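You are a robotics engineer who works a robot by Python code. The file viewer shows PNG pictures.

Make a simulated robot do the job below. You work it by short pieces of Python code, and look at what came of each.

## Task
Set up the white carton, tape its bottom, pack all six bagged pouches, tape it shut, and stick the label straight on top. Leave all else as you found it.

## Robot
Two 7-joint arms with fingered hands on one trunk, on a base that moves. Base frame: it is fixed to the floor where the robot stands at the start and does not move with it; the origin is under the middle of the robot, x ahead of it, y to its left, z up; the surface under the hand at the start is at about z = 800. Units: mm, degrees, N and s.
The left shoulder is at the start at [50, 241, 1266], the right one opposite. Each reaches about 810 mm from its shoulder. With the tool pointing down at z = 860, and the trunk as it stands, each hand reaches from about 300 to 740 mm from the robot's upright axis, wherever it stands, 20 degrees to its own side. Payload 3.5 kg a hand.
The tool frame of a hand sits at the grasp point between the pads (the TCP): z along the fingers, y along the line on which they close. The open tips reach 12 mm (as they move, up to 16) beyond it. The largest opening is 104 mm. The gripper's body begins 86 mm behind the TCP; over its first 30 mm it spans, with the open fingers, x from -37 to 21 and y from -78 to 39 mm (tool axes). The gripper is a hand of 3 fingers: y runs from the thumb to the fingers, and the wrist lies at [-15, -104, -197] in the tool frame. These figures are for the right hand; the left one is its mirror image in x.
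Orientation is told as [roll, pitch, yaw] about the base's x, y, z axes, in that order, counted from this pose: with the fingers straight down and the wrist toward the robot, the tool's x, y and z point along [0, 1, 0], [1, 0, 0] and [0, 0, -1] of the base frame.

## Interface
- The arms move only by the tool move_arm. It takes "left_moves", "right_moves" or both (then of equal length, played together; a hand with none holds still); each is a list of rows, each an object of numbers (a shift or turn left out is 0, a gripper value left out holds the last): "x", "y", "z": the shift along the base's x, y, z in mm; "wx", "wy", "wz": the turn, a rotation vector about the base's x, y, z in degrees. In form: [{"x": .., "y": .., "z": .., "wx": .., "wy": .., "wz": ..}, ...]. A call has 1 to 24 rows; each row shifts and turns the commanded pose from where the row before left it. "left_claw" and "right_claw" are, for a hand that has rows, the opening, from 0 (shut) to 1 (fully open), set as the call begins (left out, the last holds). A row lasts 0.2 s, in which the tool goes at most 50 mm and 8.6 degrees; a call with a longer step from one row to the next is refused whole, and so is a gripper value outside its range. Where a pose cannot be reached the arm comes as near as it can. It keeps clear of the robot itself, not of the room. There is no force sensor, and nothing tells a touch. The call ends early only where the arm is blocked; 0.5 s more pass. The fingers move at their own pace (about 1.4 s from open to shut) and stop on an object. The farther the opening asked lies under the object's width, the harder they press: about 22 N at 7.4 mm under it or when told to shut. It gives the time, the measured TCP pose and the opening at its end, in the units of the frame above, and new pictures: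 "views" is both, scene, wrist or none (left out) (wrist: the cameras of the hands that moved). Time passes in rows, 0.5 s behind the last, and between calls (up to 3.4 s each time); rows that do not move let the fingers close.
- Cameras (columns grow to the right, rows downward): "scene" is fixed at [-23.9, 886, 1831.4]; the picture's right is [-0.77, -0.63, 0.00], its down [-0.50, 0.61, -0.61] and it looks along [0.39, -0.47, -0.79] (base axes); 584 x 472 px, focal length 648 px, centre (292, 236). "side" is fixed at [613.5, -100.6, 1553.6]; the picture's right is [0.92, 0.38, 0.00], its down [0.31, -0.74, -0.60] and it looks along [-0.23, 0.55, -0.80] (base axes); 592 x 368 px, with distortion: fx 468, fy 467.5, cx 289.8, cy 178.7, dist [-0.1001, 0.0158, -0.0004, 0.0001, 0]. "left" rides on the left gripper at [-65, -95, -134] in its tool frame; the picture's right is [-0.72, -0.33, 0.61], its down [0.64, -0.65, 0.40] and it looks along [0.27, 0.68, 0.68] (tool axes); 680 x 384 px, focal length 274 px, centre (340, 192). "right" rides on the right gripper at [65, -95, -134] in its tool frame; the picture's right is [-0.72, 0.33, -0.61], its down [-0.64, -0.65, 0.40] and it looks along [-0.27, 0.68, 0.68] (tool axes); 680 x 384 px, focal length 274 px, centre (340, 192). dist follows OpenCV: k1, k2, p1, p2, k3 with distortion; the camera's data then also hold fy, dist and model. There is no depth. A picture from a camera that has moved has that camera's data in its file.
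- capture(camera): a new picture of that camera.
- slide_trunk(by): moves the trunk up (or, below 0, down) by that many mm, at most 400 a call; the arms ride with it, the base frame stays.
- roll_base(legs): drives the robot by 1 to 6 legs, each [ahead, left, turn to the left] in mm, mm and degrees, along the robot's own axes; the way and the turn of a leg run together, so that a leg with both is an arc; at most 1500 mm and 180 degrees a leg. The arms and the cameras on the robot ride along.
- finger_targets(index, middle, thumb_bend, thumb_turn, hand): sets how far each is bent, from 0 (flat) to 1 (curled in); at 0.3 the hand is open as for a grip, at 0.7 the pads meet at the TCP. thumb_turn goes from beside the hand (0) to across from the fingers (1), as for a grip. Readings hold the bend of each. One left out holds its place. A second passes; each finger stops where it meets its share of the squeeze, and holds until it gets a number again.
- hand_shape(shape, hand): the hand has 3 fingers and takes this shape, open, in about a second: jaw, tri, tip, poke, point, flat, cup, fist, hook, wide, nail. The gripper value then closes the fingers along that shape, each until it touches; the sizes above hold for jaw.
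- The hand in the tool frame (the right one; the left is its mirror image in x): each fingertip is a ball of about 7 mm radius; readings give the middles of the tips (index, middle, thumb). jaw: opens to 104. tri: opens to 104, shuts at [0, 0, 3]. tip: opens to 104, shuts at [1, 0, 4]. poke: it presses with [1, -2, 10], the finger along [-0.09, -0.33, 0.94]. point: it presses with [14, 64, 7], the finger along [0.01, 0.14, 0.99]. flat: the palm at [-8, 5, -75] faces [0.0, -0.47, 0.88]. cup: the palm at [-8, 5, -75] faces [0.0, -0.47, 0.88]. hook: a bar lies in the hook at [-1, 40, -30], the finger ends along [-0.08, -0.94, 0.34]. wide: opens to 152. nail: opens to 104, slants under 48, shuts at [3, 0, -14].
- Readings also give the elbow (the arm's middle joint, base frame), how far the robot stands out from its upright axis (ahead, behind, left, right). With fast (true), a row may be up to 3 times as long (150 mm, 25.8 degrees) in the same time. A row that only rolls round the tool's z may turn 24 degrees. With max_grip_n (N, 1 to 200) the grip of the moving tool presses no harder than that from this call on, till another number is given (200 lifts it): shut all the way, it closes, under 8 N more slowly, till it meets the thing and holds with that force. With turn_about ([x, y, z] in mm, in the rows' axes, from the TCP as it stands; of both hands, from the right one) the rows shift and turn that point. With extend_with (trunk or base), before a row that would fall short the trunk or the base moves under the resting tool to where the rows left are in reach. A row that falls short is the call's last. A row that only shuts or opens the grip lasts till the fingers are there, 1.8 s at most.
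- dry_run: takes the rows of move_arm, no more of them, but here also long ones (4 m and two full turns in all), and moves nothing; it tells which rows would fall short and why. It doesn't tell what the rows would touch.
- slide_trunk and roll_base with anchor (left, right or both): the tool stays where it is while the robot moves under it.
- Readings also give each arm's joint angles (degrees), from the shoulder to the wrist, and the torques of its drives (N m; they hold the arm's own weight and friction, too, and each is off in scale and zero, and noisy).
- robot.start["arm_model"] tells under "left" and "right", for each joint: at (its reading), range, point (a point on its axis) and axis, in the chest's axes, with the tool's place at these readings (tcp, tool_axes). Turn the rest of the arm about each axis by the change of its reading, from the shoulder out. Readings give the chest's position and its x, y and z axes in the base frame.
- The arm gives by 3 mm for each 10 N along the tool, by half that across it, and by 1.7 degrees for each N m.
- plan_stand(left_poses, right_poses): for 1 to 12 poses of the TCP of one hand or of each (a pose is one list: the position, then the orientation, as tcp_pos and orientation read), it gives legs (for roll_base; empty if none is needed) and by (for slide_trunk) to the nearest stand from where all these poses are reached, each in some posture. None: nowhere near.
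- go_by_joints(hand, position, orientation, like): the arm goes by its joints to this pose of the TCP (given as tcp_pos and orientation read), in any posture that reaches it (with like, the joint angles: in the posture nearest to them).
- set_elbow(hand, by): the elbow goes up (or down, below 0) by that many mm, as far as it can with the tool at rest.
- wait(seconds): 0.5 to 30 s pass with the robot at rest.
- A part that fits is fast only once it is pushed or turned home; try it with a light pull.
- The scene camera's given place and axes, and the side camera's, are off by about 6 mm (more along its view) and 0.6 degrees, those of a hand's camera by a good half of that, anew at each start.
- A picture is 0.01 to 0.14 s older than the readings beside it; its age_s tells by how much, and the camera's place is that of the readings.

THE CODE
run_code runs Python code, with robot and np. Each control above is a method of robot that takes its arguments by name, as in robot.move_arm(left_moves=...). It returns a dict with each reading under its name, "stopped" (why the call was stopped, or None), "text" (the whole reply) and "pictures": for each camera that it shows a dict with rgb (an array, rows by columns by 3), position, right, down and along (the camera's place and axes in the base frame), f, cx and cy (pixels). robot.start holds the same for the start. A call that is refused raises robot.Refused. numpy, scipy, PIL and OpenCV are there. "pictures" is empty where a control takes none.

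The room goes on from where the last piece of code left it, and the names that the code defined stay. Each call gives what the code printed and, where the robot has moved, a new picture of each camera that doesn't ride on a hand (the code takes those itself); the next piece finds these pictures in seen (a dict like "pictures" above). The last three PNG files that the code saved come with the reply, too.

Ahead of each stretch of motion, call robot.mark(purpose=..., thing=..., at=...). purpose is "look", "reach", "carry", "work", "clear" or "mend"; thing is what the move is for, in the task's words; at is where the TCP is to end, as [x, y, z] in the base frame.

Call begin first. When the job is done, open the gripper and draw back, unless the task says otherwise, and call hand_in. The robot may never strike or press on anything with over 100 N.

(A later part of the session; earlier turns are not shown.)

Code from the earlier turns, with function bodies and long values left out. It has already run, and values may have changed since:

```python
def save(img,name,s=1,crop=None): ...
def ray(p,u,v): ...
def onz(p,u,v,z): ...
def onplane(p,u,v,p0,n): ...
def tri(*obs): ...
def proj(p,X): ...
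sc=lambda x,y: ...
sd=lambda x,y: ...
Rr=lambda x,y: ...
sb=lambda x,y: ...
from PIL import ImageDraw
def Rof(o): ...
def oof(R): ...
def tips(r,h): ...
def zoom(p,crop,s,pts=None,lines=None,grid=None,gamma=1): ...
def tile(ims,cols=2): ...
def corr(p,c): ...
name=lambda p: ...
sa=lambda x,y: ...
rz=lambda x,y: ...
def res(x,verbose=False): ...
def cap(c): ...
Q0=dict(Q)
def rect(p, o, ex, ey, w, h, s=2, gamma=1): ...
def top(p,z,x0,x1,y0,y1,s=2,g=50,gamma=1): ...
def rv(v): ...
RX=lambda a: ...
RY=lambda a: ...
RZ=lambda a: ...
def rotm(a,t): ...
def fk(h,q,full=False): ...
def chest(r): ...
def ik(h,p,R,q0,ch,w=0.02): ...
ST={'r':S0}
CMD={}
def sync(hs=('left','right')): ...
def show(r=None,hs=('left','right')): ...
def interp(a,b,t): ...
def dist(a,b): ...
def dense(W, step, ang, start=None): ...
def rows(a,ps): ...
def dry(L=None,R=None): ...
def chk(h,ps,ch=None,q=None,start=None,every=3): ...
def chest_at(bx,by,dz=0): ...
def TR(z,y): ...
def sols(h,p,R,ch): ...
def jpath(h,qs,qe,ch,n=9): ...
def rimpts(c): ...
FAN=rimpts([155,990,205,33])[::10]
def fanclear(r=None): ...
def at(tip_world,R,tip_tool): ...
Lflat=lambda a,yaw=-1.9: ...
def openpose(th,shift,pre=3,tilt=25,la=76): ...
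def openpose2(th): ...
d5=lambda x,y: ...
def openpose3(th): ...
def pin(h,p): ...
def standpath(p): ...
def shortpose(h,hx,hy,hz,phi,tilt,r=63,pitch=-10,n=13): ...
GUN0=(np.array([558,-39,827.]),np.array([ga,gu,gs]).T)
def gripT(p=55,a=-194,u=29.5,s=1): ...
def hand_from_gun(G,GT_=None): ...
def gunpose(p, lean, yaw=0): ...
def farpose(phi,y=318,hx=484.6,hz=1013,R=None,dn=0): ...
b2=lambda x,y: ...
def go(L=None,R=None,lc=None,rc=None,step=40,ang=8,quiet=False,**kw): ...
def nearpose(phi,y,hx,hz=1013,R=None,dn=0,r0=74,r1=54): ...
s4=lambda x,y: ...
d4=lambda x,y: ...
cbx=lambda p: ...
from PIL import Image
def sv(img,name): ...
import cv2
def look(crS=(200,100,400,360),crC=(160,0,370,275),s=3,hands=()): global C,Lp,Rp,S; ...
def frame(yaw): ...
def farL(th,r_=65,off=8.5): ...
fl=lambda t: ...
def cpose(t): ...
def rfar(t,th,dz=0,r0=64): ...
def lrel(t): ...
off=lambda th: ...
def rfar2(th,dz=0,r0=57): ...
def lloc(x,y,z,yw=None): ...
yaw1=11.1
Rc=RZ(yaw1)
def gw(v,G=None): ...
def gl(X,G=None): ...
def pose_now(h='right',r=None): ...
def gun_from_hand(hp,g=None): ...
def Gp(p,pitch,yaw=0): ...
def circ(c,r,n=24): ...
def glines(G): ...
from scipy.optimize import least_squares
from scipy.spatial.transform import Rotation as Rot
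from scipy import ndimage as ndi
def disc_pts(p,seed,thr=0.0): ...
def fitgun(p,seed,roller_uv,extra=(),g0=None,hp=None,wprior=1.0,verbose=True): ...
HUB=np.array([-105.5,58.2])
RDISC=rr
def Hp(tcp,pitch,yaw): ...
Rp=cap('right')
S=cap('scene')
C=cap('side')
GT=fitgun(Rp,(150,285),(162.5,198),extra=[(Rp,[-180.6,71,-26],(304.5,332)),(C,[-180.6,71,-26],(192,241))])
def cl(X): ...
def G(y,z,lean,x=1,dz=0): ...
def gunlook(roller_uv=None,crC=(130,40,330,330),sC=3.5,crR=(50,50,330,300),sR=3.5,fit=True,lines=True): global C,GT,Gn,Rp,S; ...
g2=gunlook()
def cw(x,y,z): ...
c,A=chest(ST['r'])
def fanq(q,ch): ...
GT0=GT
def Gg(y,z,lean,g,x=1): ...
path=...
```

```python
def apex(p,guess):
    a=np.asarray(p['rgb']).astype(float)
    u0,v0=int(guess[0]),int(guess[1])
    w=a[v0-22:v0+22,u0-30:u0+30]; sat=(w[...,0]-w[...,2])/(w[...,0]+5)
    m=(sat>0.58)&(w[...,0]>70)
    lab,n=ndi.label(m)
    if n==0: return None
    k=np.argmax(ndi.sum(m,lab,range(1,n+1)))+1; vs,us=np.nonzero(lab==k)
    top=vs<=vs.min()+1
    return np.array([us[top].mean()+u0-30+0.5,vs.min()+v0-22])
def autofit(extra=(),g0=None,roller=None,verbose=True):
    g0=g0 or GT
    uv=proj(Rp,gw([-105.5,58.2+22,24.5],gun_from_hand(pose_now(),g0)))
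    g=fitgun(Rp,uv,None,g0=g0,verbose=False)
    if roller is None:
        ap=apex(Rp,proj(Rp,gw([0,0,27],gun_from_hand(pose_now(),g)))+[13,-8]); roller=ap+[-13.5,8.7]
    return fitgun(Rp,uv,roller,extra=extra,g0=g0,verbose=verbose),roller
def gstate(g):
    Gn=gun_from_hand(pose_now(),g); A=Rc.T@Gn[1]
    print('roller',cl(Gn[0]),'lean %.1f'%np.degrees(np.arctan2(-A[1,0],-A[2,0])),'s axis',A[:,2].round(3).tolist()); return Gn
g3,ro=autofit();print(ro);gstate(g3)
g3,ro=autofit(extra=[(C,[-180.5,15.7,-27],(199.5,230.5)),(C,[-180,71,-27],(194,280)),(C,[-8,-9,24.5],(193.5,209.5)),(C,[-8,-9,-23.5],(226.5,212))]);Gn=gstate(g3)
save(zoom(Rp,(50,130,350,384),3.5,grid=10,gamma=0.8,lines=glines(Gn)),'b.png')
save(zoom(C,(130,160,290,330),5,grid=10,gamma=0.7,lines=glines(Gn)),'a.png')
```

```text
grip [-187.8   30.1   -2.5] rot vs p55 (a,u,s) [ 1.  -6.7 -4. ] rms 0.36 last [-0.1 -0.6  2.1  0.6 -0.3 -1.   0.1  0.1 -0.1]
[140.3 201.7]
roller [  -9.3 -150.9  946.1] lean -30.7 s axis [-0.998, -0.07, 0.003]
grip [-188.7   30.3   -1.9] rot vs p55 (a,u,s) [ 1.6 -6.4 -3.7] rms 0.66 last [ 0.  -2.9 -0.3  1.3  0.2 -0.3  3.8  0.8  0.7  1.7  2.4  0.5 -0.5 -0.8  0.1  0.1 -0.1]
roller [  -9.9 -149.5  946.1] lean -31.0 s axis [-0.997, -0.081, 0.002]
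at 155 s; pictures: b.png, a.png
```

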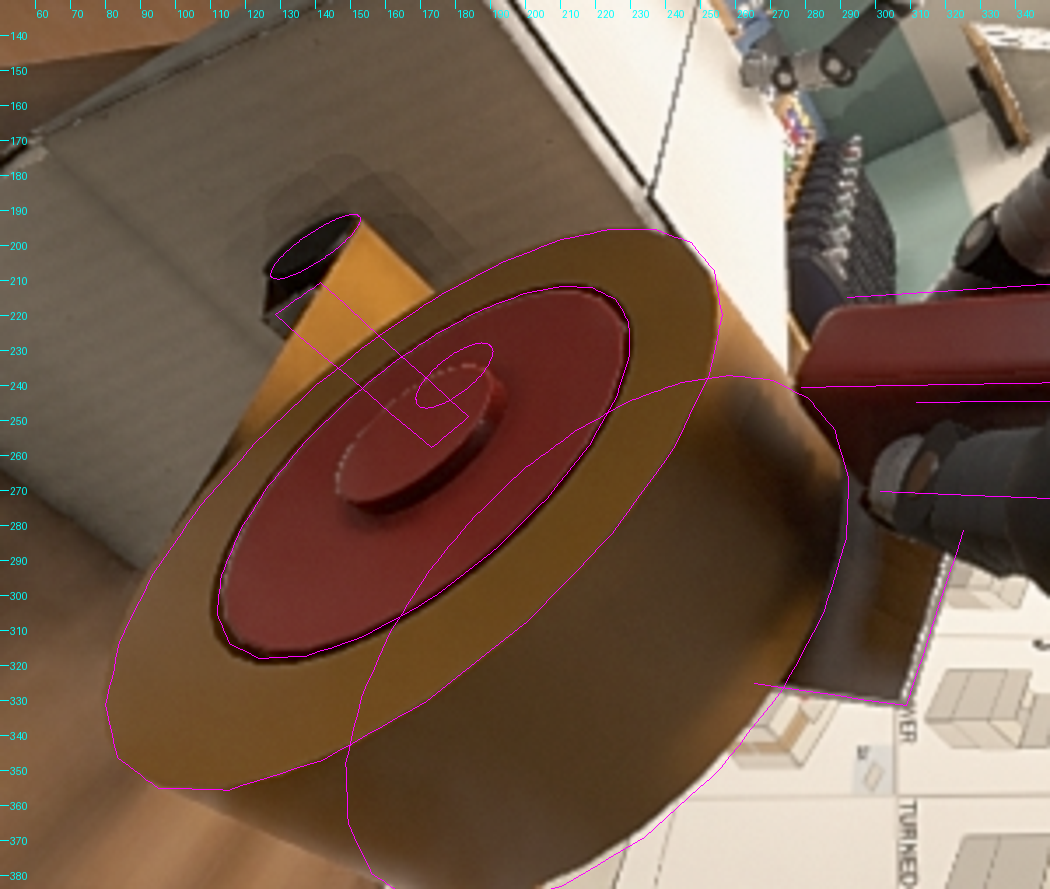

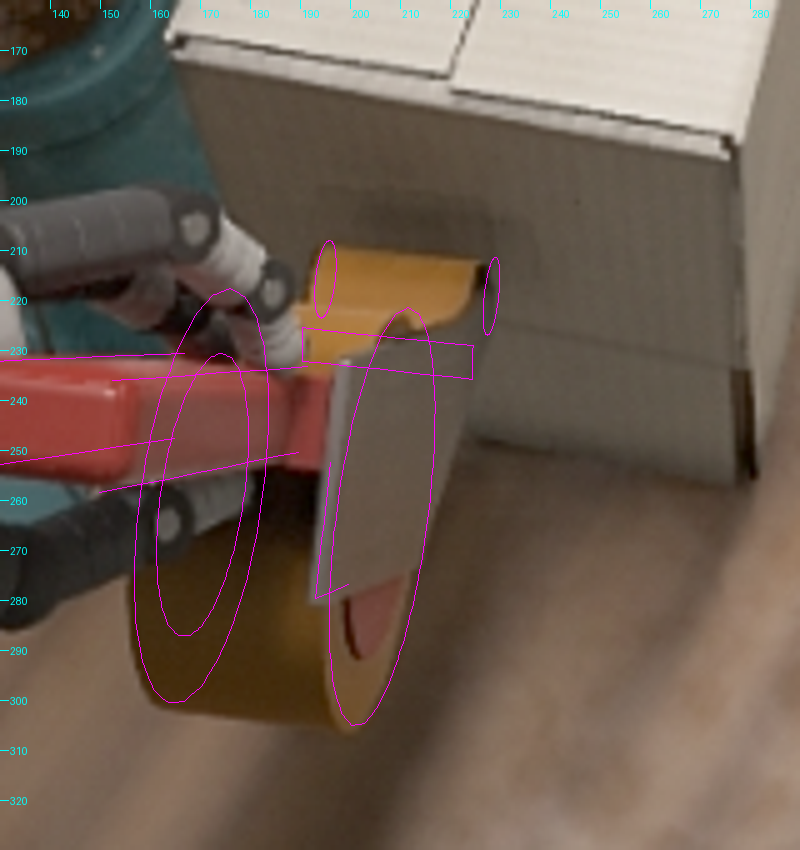

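```python
def aim(y,z,lean,g,x=1,comp=True):
    p,R=Gg(y,z,lean,g,x)
    if comp: p=p+np.array([0,0,3.])
    return p,R
def shots(crC=(130,140,290,330),sC=4,crR=(50,100,330,330),sR=3):
    save(zoom(Rp,crR,sR,grid=10,gamma=0.7,lines=glines(Gn)[:1]),'b.png')
    save(zoom(C,crC,sC,grid=10,gamma=0.7),'a.png')
def refit(g0,**kw):
    global Rp,C,S,Gn
    Rp=cap('right');C=cap('side');S=cap('scene')
    g,ro=autofit(g0=g0,**kw); Gn=gstate(g); return g
go(R=[aim(-138,957,-31,g3),aim(-126,957,-31,g3)],step=12)
g4=refit(g3); print(ST['r']['right_fingertips']); shots()
```

```text
t 155.8 stopped: None base [-84.1, 471.2, 0.2] chest [-65.0, 472.2, 1328.2]
  right [ 393.2  107.1 1104.1] [-27.5, -34.4, 99.0] gap 13.5 bend [0.65, 0.64, 0.62, 1.0] err [ 2.4  0.4 -2. ] [-0.2 -0.1  0. ] 
    q [34.0, 44.2, 3.0, 63.6, 113.2, -99.9, -102.6] tq [12.4, 7.22, 4.25, 4.51, 1.9, 0.2, 0.2] elb [91.1, 20.4, 1158.5]
grip [-187.2   27.6   -2.9] rot vs p55 (a,u,s) [-0.7 -7.2 -6.6] rms 0.3 last [-0.6 -1.1 -0.1  0.1  0.5 -0.3 -0.1 -0.  -0.1]
roller [   5.6 -137.4  951.4] lean -27.8 s axis [-0.999, 0.039, 0.007]
[[7.0, 12.9, 3.8], [-12.0, 14.0, 4.2], [-0.9, -17.2, 3.0]]
at 156 s; pictures: scene, side, b.png, a.png
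```

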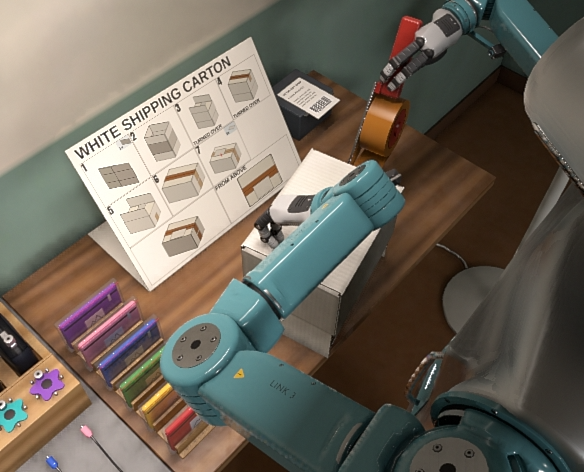

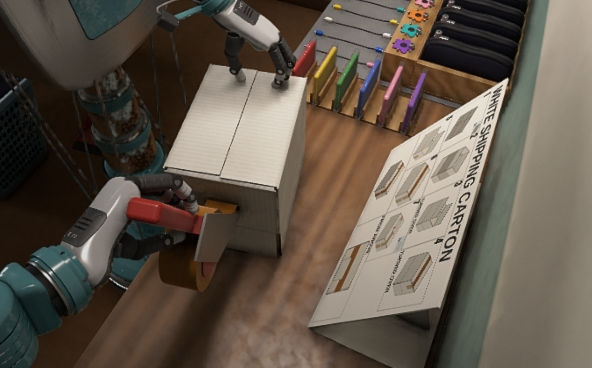

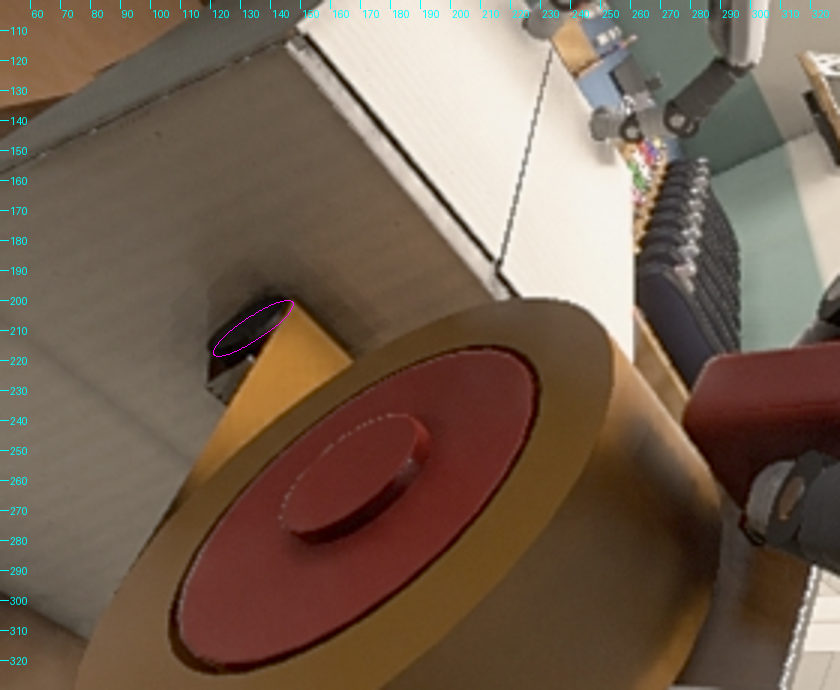

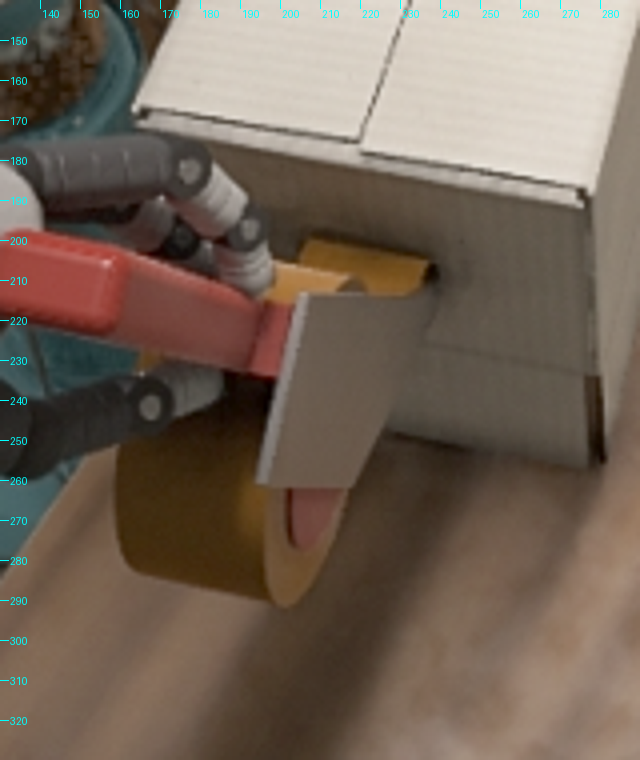

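```python
r0=ST['r']
go(R=[aim(-122,954,-28,g4,x=0)],step=8)
g5=refit(g4); print(ST['r']['right_fingertips']); shots()
```

```text
t 156.6 stopped: None base [-84.1, 471.2, 0.2] chest [-65.0, 472.2, 1328.2]
  right [ 386.9  120.4 1106.5] [-28.2, -34.7, 101.7] gap 14.2 bend [0.65, 0.62, 0.62, 1.0] err [-1.1 -1.  -2.9] [ 0.2 -0.1  0.1] 
    q [33.4, 43.3, 2.8, 65.9, 113.8, -100.4, -101.9] tq [12.53, 5.99, 3.24, 4.75, 2.08, 0.03, 0.18] elb [92.0, 23.4, 1152.7]
grip [-186.2   29.1   -0.8] rot vs p55 (a,u,s) [ -0.2  -7.5 -12.1] rms 0.38 last [-0.8 -1.9  0.1  0.6  0.3  0.6  0.  -0.  -0.2]
roller [   2.2 -136.6  945.8] lean -22.6 s axis [-1.0, -0.012, -0.016]
[[7.0, 12.9, 3.8], [-12.3, 16.8, 4.6], [-2.1, -16.1, 2.2]]
at 157 s; pictures: scene, side, b.png, a.png
```

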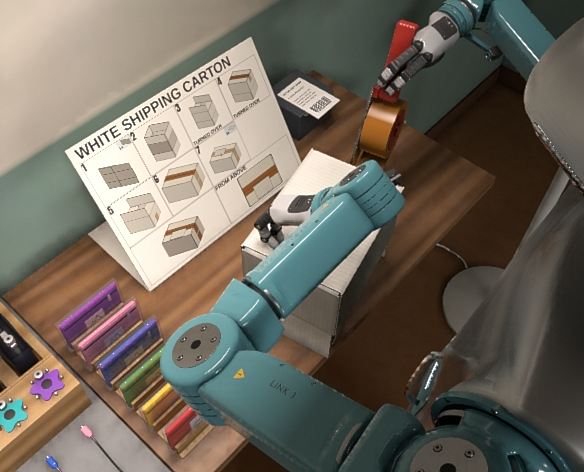

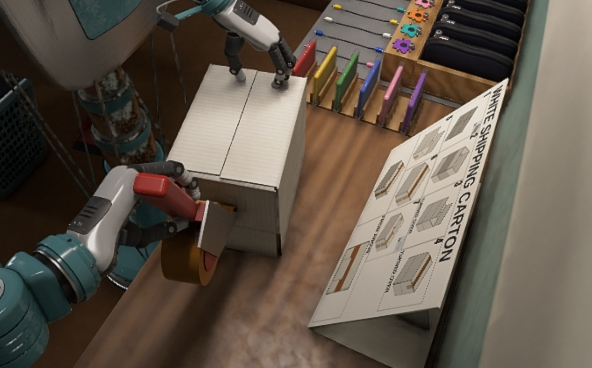

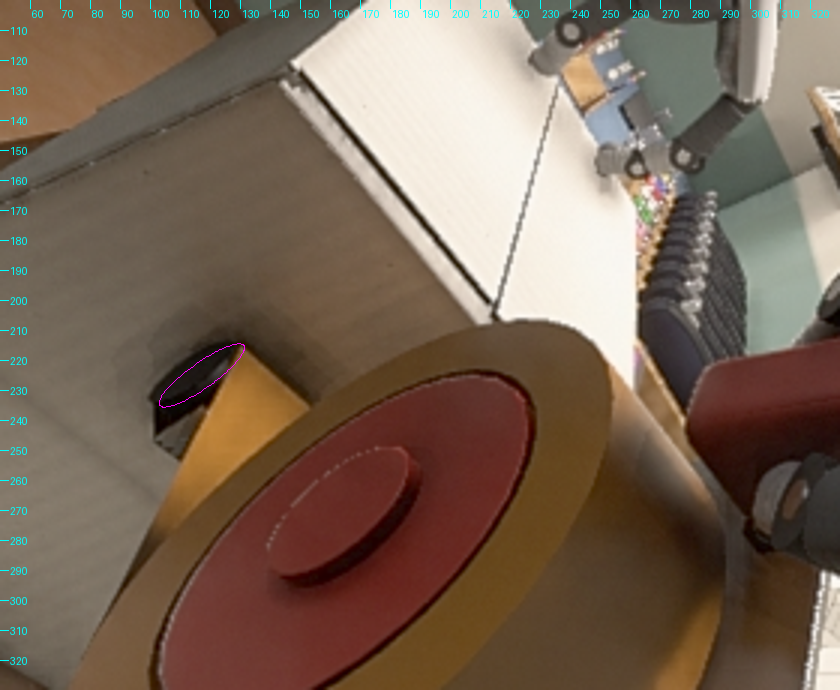

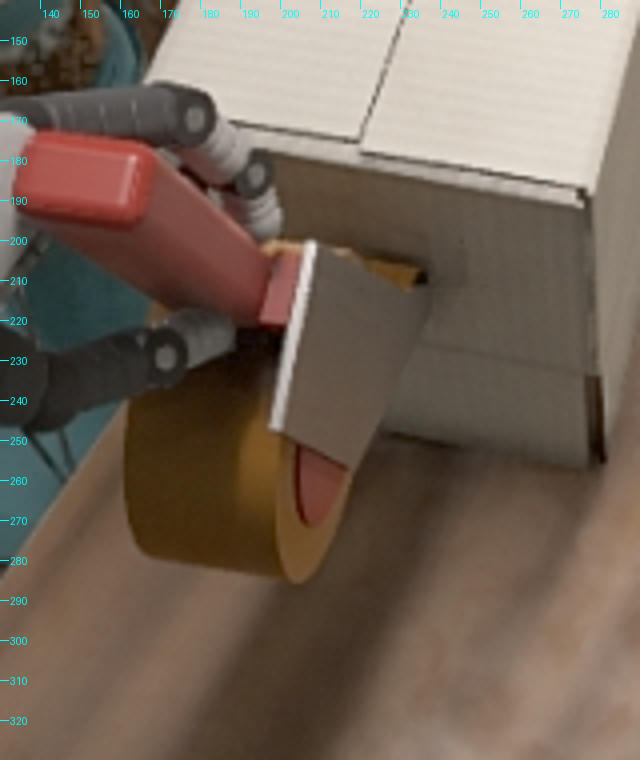

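```python
z0=zoom(Rp,(85,200,165,280),6,grid=10,gamma=0.5)
pR,RR=CMD['right']
robot.mark(purpose='work',thing='tape on the bottom seam',at=[float(x) for x in pR+[0,0,32]])
go(R=[(pR+[0,0,32],RR)],step=8)
g6=refit(g5); print(ST['r']['right_fingertips']); shots()
save(tile([z0,zoom(Rp,(85,200,165,280),6,grid=10,gamma=0.5)]),'c.png')
```

```text
t 157.9 stopped: None base [-84.1, 471.2, 0.2] chest [-65.0, 471.4, 1329.2]
  right [ 387.9  122.  1140. ] [-28.0, -34.6, 101.7] gap 14.3 bend [0.65, 0.62, 0.62, 1.0] err [-0.1  0.6 -1.4] [0.  0.  0.2] 
    q [35.3, 45.3, 2.1, 69.2, 116.1, -99.7, -97.0] tq [12.77, 6.35, 4.15, 3.74, 2.07, 0.46, 0.2] elb [92.0, 15.6, 1166.4]
grip [-185.6   29.4   -2.9] rot vs p55 (a,u,s) [ -0.5  -6.9 -12.4] rms 0.31 last [-0.3 -0.9  1.1  0.4  0.2 -0.6 -0.   0.  -0. ]
roller [  -1.4 -136.3  979.3] lean -22.2 s axis [-1.0, -0.015, -0.0]
[[7.0, 12.9, 3.8], [-11.3, 16.0, 5.2], [-0.6, -17.4, 1.8]]
at 158 s; pictures: scene, side, b.png, a.png, c.png
```

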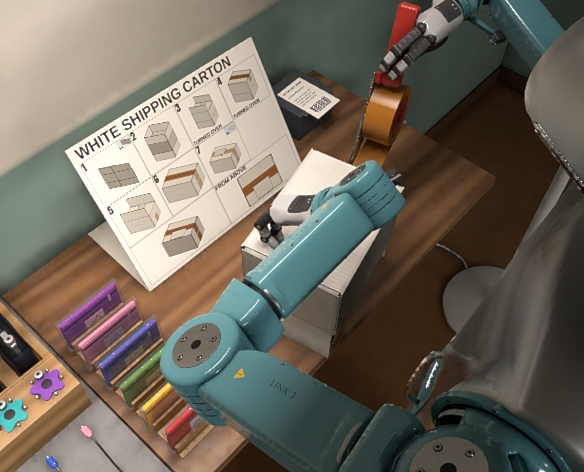

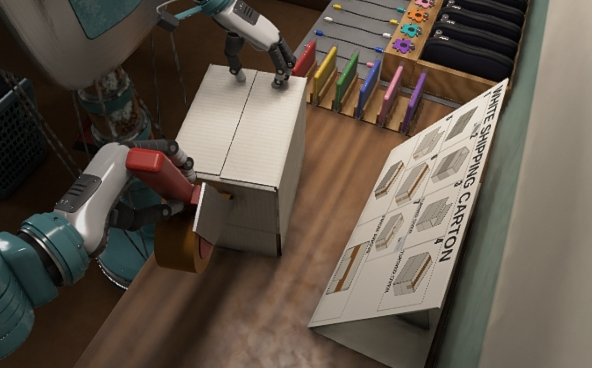

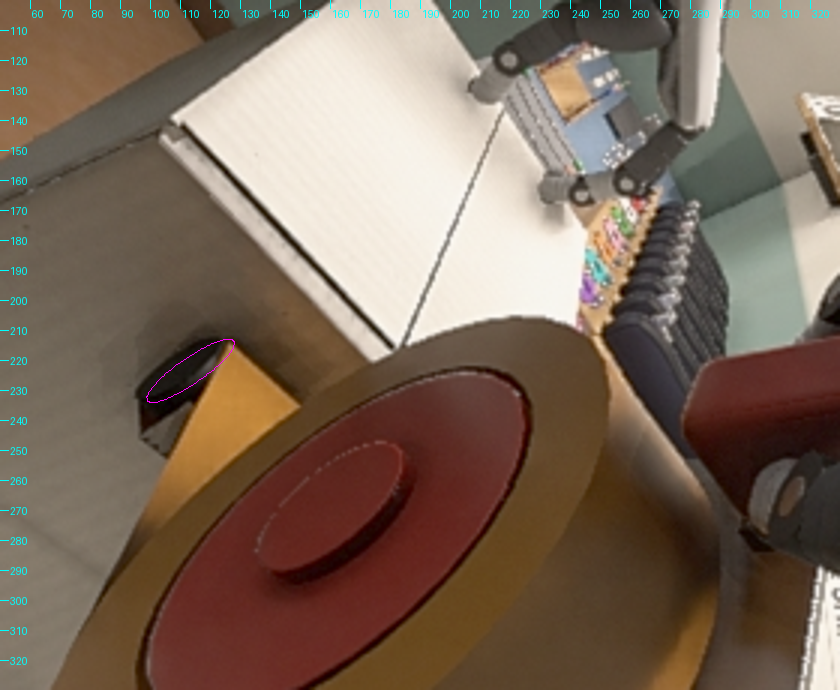

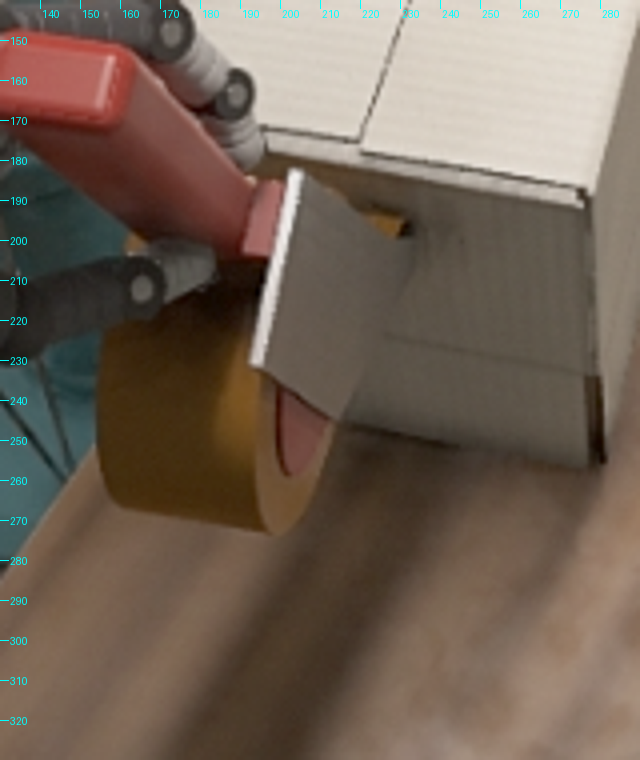

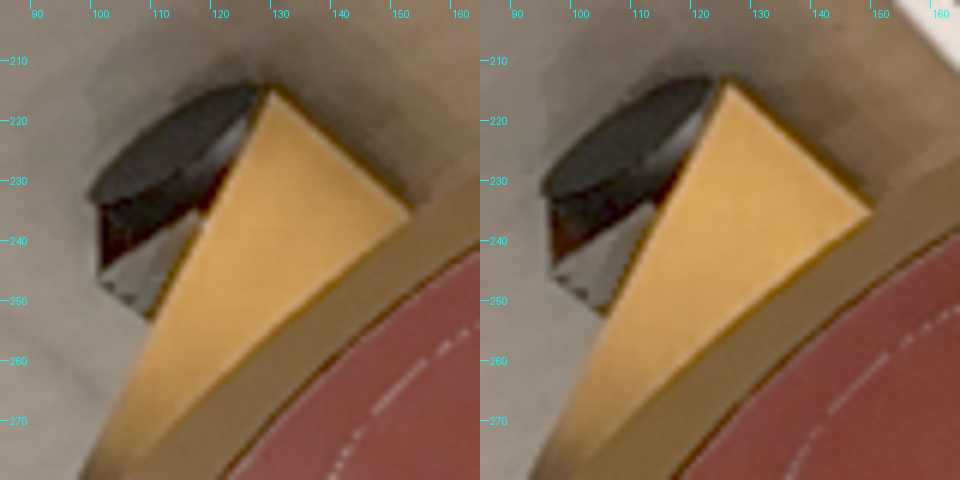

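```python
gmid=interp(GT0,g3,0.6)
path=[aim(-138,1000,-20,interp(g6,gmid,0.6)),aim(-140,1024,-14,gmid),aim(-128,1035,-9,gmid),aim(-113,1034,-8,gmid)]
robot.mark(purpose='mend',thing='tape on the bottom seam',at=[float(x) for x in path[-1][0]])
go(R=path,step=25)
g7=refit(gmid); print(ST['r']['right_fingertips']); shots()
```

```text
t 159.7 stopped: None base [-84.1, 471.2, 0.2] chest [-65.0, 471.8, 1329.2]
  right [ 374.9  186.  1218.4] [-27.5, -10.5, 100.7] gap 13.1 bend [0.65, 0.68, 0.63, 0.99] err [ 0.6  0.6 -0.6] [0.6 0.1 0.1] 
    q [44.8, 50.0, -6.6, 99.4, 103.5, -94.2, -73.3] tq [12.24, 5.04, 5.16, 1.84, 0.89, 1.03, -0.01] elb [107.6, 3.4, 1201.3]
grip [-188.    30.    -1.3] rot vs p55 (a,u,s) [ 0.3 -7.4 -2. ] rms 1649.45 last [-49.4   2.6   2.8  -1.2   0.   -0.1  -0.    0.   -0. ]
roller [   1.1 -110.7 1037. ] lean -8.6 s axis [-1.0, -0.001, 0.0]
[[4.3, 14.5, 3.6], [-10.9, 10.7, 2.6], [4.8, -17.0, 2.6]]
at 160 s; pictures: scene, side, b.png, a.png
```

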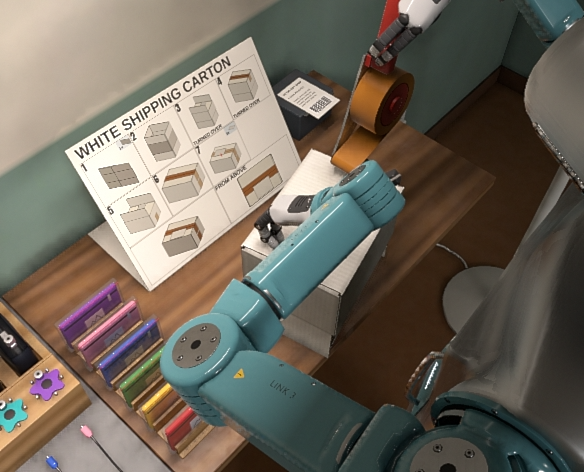

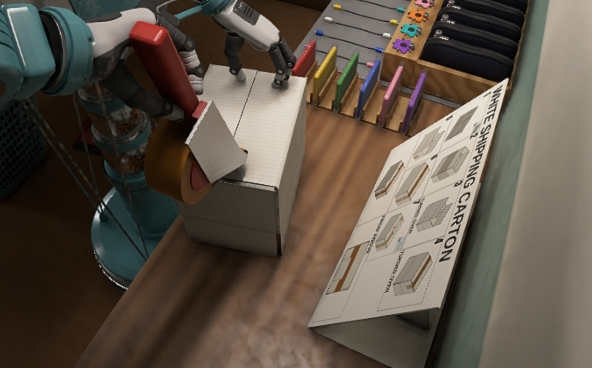

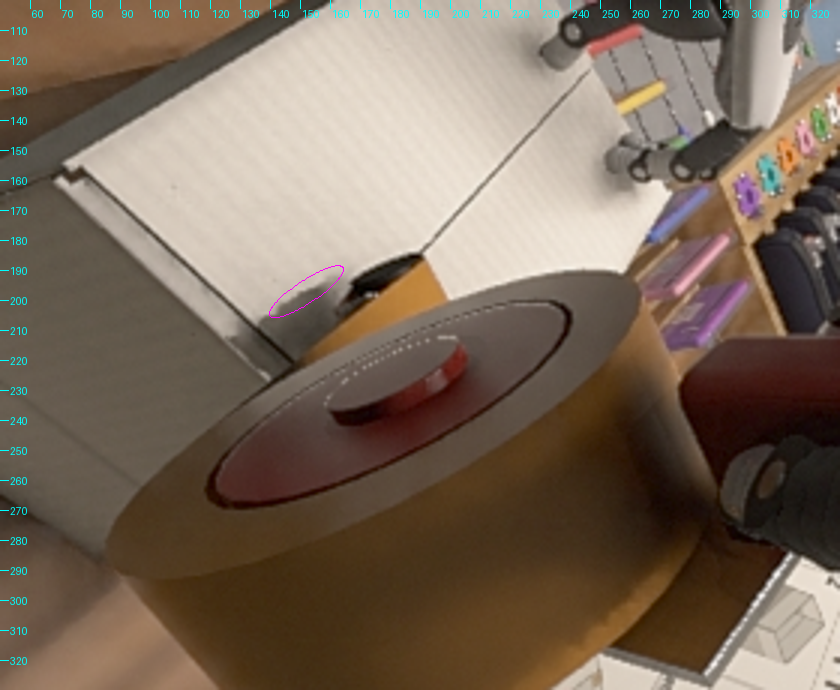

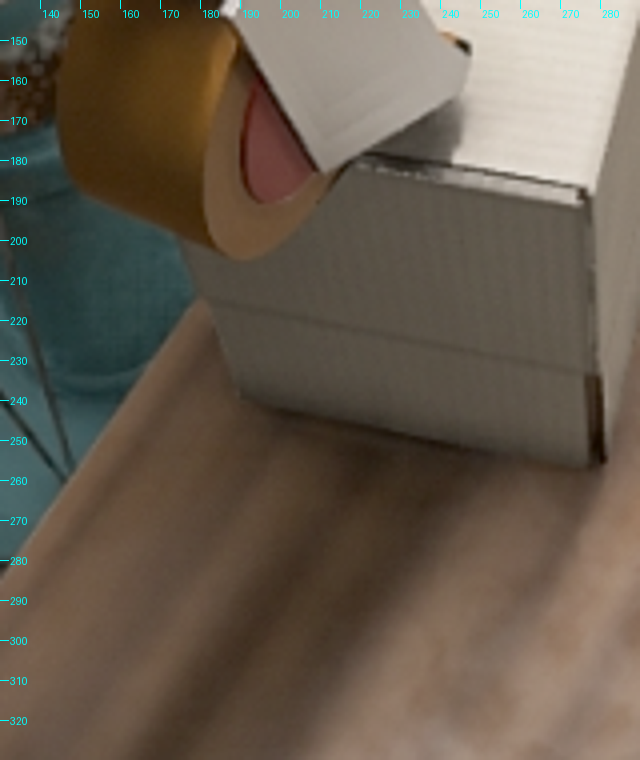

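```python
def fitpts(p,d,feats,g0,verbose=True):
    hp=pose_now(); rays=[ray(p,u,v) for u,v in d]; O=np.array([r[0] for r in rays]);Dn=np.array([r[1] for r in rays]); tp=tips(ST['r'],'right')
    def mk(x): return (g0[0]+x[:3],Rot.from_rotvec(np.radians(x[3:])).as_matrix()@g0[1])
    cir=np.array(circ([HUB[0],HUB[1],24.5],RDISC+0.7,180))
    def f(x):
        G=gun_from_hand(hp,mk(x))
        pc=np.array([proj(p,gw(v,G)) for v in cir[::2]])
        r1=[]
        for q in d:
            a_,b_=pc[:-1],pc[1:];t=np.clip(((q-a_)*(b_-a_)).sum(1)/((b_-a_)**2).sum(1),0,1); r1.append(np.linalg.norm(a_+(b_-a_)*t[:,None]-q,axis=1).min())
        r3=[(proj(pp,gw(v,G))-np.array(uv))*1.2 for pp,v,uv in feats]
        tl=(tp-G[0])@G[1]
        r4=[(tl[2,1]+(tl[0,1]+tl[1,1])/2)/2-29.3, (tl[0,1]-tl[1,1])*0.3]
        return np.r_[r1,np.ravel(r3),r4,x[[0,2]]*0.15,x[3:]*0.02]
    s=least_squares(f,np.zeros(6)); g=mk(s.x)
    if verbose:
        print('grip',g[0],'rot',Rot.from_matrix(g[1]@gripT(55)[1].T).as_rotvec(degrees=True),'res',s.fun.round(1))
        G=gun_from_hand(hp,g); print('tips in gun',(tp-G[0])@G[1])
    return g
d=np.array([(119,264),(128,268.5),(160,262),(200,243),(235,217),(240,206),(228,200),(200,204),(160,226),(130,249)],float)
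g7=fitpts(Rp,d,[(Rp,[0,0,27],(177,191.5)),(Rp,[-180.6,71,-26],(285,327)),(C,[-75.5,73,-27],(210.5,183)),(C,[-180,71,-27],(186,142.5)),(C,[-180.5,15.7,-27],(211,101.5))],gmid)
Gn=gstate(g7)
save(zoom(Rp,(50,130,400,384),3,grid=10,gamma=0.8,lines=glines(Gn)),'b.png')
save(zoom(C,(90,0,290,220),4.5,grid=10,gamma=0.7,lines=glines(Gn),pts=list(tips(ST['r'],'right'))),'a.png')
save(zoom(S,(320,0,480,190),5,grid=10,gamma=0.7,lines=glines(Gn)),'c.png')
```

```text
grip [-191.3   26.5   -3.7] rot [-12.4  -9.    5. ] res [ 0.3  0.7  0.2  0.3  0.4  0.1  0.5  2.8  0.4  1.7  1.2 -1.1  0.8 -1.7 -0.8  1.4  0.4  1.9  0.  -1.4 -0.6 -0.1 -0.5 -0.4 -0.3 -0.   0.1]
tips in gun [[-185.1   13.3    1.7]
 [-192.8   13.5  -12. ]
 [-188.    44.1   -4.4]]
roller [  11.9  -94.7 1040.1] lean -14.5 s axis [-0.974, 0.227, 0.022]
at 160 s; pictures: b.png, a.png, c.png
```

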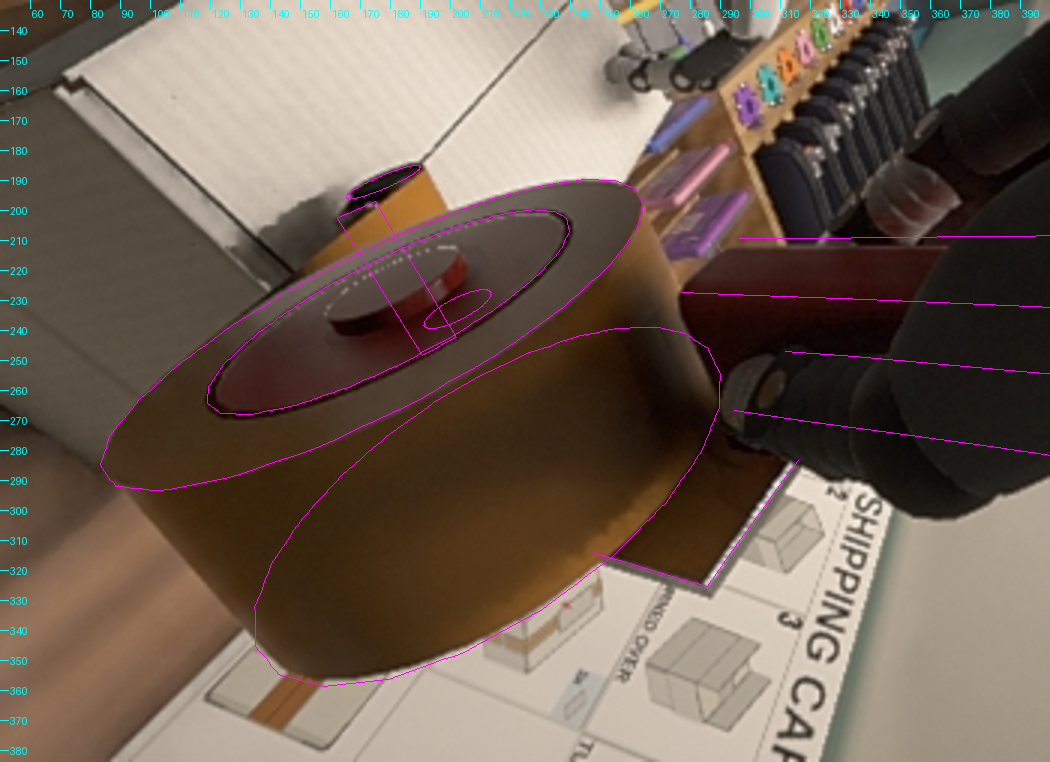

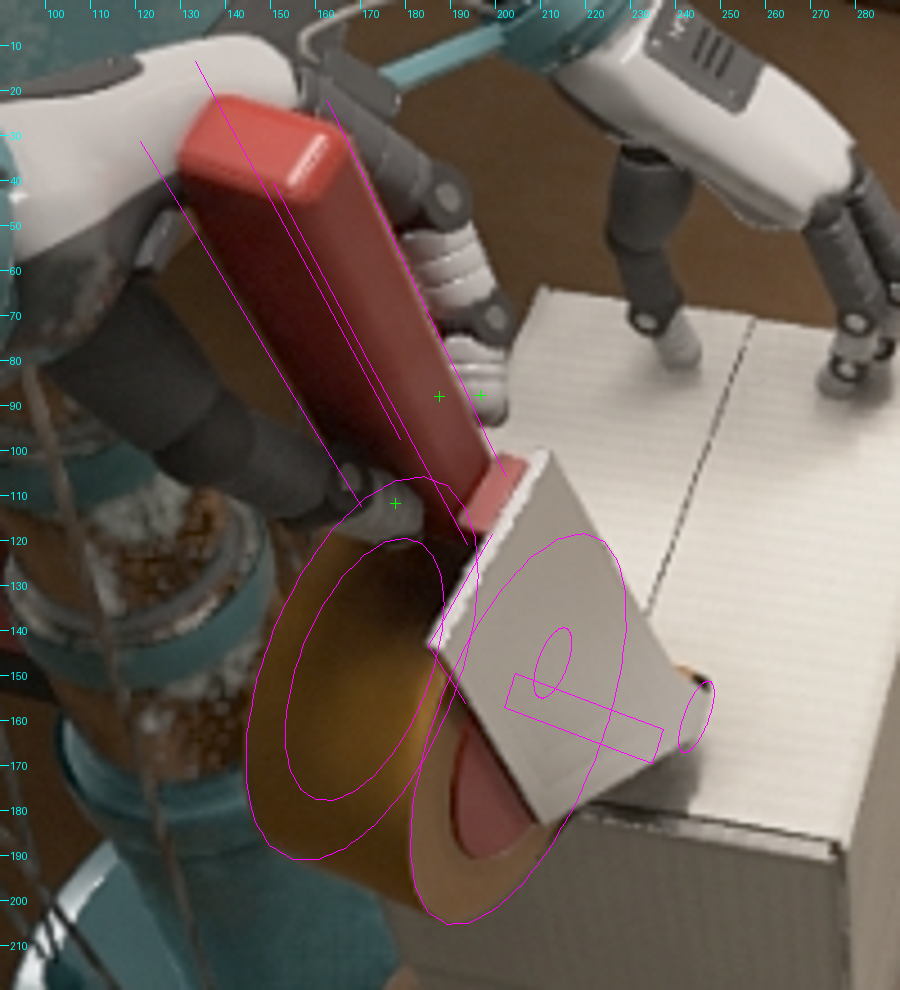

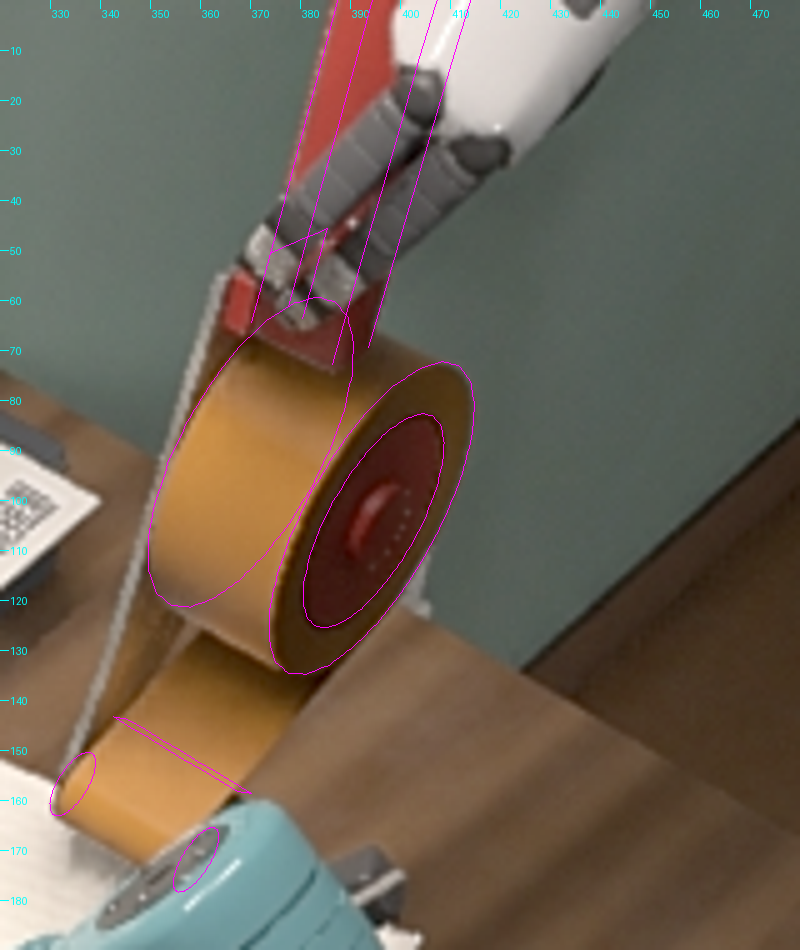

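```python
pl,Rl=pose_now('left')
def prof(p,hp,x=0,s=5,rng=(-130,90,-170,30),gamma=0.55,box=None):
    y0,y1,z0,z1=rng
    ys,zs=np.meshgrid(np.arange(y0,y1,1/s),np.arange(z0,z1,1/s))
    X=hp[0]+np.stack([np.full_like(ys,x),ys,zs],-1)@hp[1].T
    d=X-np.array(p['position']); w=d@np.array(p['along'])
    u=p['cx']+p['f']*(d@np.array(p['right']))/w; v=p['cy']+p['f']*(d@np.array(p['down']))/w
    a=(255*(np.asarray(p['rgb'])/255.)**gamma).astype(np.uint8)
    im=Image.fromarray(cv2.remap(a,(u-0.5).astype(np.float32),(v-0.5).astype(np.float32),cv2.INTER_CUBIC)); dr=ImageDraw.Draw(im)
    for y in range(y0+10,y1,20): dr.line([((y-y0)*s,0),((y-y0)*s,im.height)],fill=(0,200,200) if y else (255,0,0)); dr.text(((y-y0)*s+2,2),str(y),fill=(0,255,255))
    for z in range(z0+10,z1,20): dr.line([(0,(z-z0)*s),(im.width,(z-z0)*s)],fill=(0,200,200) if z else (255,0,0)); dr.text((2,(z-z0)*s+2),str(z),fill=(0,255,255))
    return im
from PIL import ImageDraw
print('view dir in left tool',Rl.T@(pl-np.array(Rp['position'])))
save(prof(Rp,(pl,Rl)),'a.png')
Lp=cap('left'); save(zoom(Lp,(0,0,680,384),2,grid=50,gamma=0.7),'b.png')
```

```text
view dir in left tool [358.1 119.3 260.8]
at 160 s; pictures: a.png, b.png
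```

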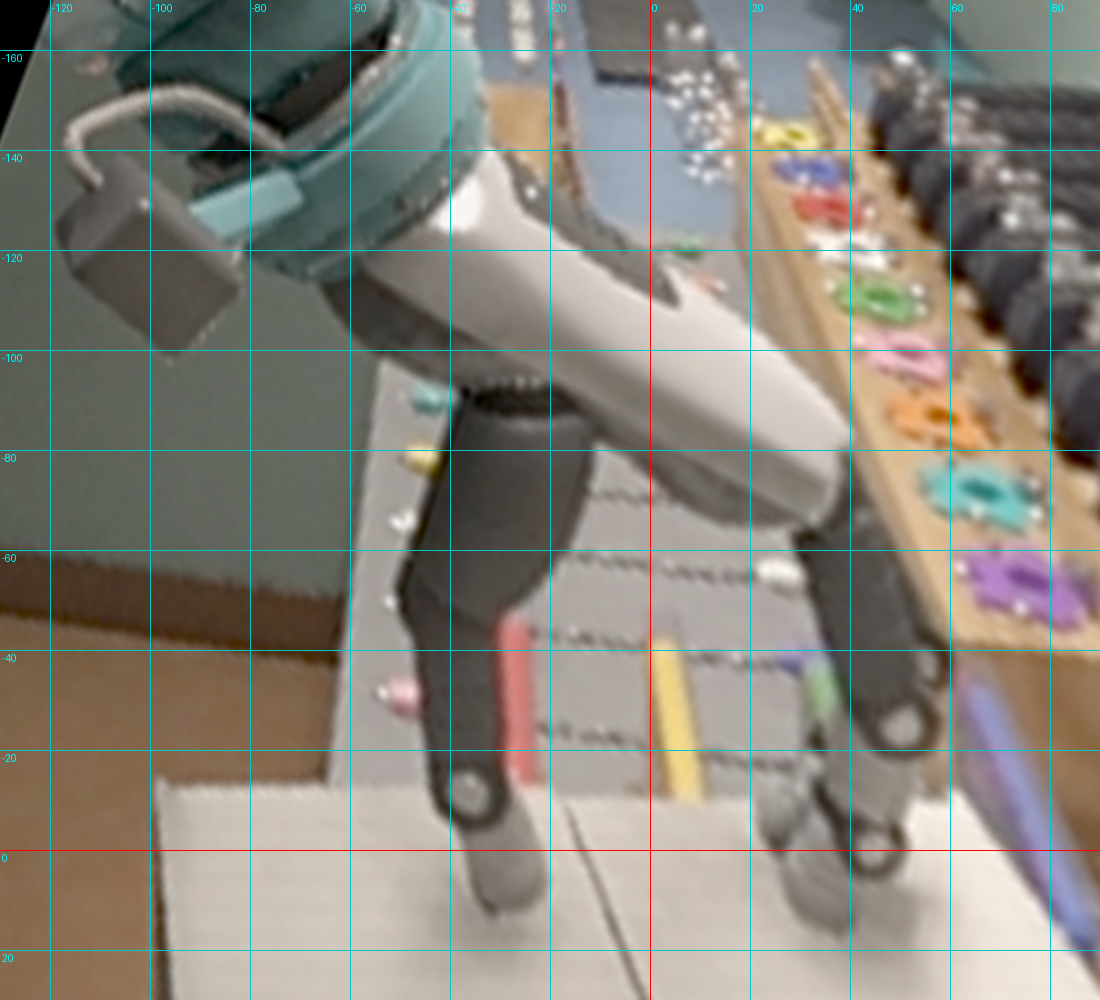

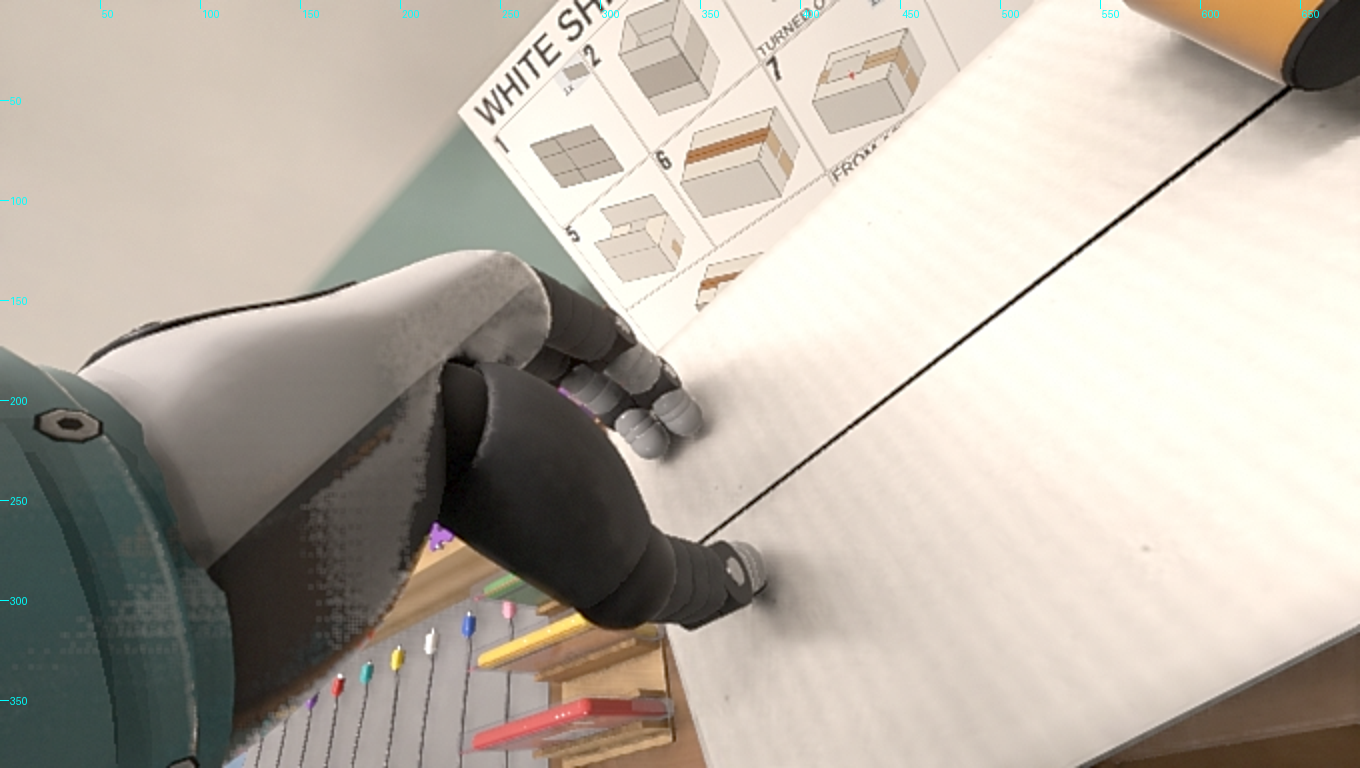

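```python
for a_ in (-285,-290,-295,-300): print(a_,proj(C,gw([a_,29.5,0],Gn)), proj(Q0['scene'],gw([a_,39.5,-14])), proj(Q0['scene'],gw([a_,19.5,14])))
for uv in [(130.5,32),(140,20.5),(165.5,28),(156,43.5)]: print(gl(onplane(C,*uv,gw([-293,0,0],Gn),Gn[1][:,0]),Gn))
save(zoom(Q0['scene'],(440,145,485,190),16,grid=5,gamma=0.7,pts=[gw([a_,39.5,14]) for a_ in(-280,-290,-300)]+[gw([a_,39.5,-14]) for a_ in(-280,-290,-300)]),'a.png')
GUN1=(np.array([523.,-42,827]),GUN0[1])
def Gq(p,pitch,yaw=0): return (np.array(p,float),RZ(yaw)@GUN0[1]@RY(pitch))
gh=interp(g7,GT0,0.5)
def Hq(tcp,pitch,yaw,g): return (np.array(tcp,float),RZ(yaw)@GUN0[1]@RY(pitch)@g[1])
down=[Hq([385,120,1215],85,165,g7),Hq([392,60,1150],72,120,g7),Hq([390,25,1105],58,75,g7),Hq([362,-10,1040],43,32,gh),hand_from_gun(Gq([495,-40,875],30,3),gh),hand_from_gun(Gq([515,-42,850],12),gh)]
for p in down: print(p[0],oof(p[1]))
q=chk('right',down,every=3)
GP=gripT(p=84,a=-226,u=29.5,s=3)
gp2=hand_from_gun(GUN1,GP); print(gp2[0],oof(gp2[1]))
q=chk('right',[hand_from_gun(GUN1,GT0),(gp2[0]+[-20,-3,25],Rof([75,0,-81.5])),gp2],q=q,start={'right':down[-1]},every=1)
```

```text
-285 [148.5  39.2] [462.4 179.6] [469.1 164.4]
-290 [146.5  35.4] [464.7 180.5] [471.4 165.4]
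-295 [144.4  31.6] [466.9 181.5] [473.6 166.3]
-300 [142.3  27.6] [469.1 182.4] [475.9 167.3]
[-293.    32.7   13.4]
[-293.    19.    12.1]
[-293.    18.9  -14.3]
[-293.    36.   -14.9]
[ 385.  120. 1215.] [-20.6   2.9  96.6]
[ 392.   60. 1150.] [-8.  -0.1 51.9]
[ 390.   25. 1105.] [ 5.7 -3.3  6.5]
[ 362.  -10. 1040.] [ 20.8  -3.7 -42.9]
[328.2 -45.4 968.2] [ 33.8  -5.1 -72.9]
[327.6 -41.7 887.8] [ 51.8  -6.5 -77.7]
r 0 [ 380.  153. 1217.] [ 53.  58. -19.  96. 105. -93. -75.] e0.0 elb [ 103.  -19. 1242.]
r 3 [ 388.   90. 1182.] [ 59.  70. -37.  93. 104. -80. -61.] e0.0 elb [  68.  -46. 1281.]
r 6 [ 392.   51. 1139.] [ 52.  78. -40.  96.  97. -63. -30.] e0.0 elb [  32.  -59. 1290.]
r 9 [ 390.   25. 1105.] [ 44.  85. -44. 101.  84. -47.  11.] e0.0 elb [   3.  -67. 1306.]
r 12 [ 369.   -1. 1056.] [ 37.  92. -54. 112.  45. -37.  82.] e0.0 elb [ -24.  -71. 1328.]
r 15 [339. -34. 992.] [ 29.  90. -64. 115.   7. -50. 144.] e0.0 elb [ -21.  -70. 1309.]
r 18 [328. -42. 888.] [-21.  42.  -3.  94. -38. -36. 153.] e0.0 elb [-108.   30. 1111.]
[295.1 -46.2 830. ] [ 84.    0.  -81.5]
r 0 [331. -41. 858.] [-15.  20.  15.  84. -46. -15. 141.] e0.0 elb [-104.  123. 1052.]
r 1 [334. -40. 828.] [ -5.   6.  33.  71. -45.   5. 126.] e0.0 elb [ -62.  184. 1029.]
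r 2 [304. -45. 841.] [ -9.   5.  36.  73. -38.  11. 123.] e0.0 elb [ -85.  190. 1031.]
r 3 [275. -49. 855.] [-13.   4.  38.  75. -31.  18. 122.] e0.0 elb [-106.  192. 1034.]
r 4 [295. -46. 830.] [ -2.   6.  43.  51. -24.  38. 112.] e0.0 elb [ -47.  182. 1029.]
at 160 s; pictures: a.png
```

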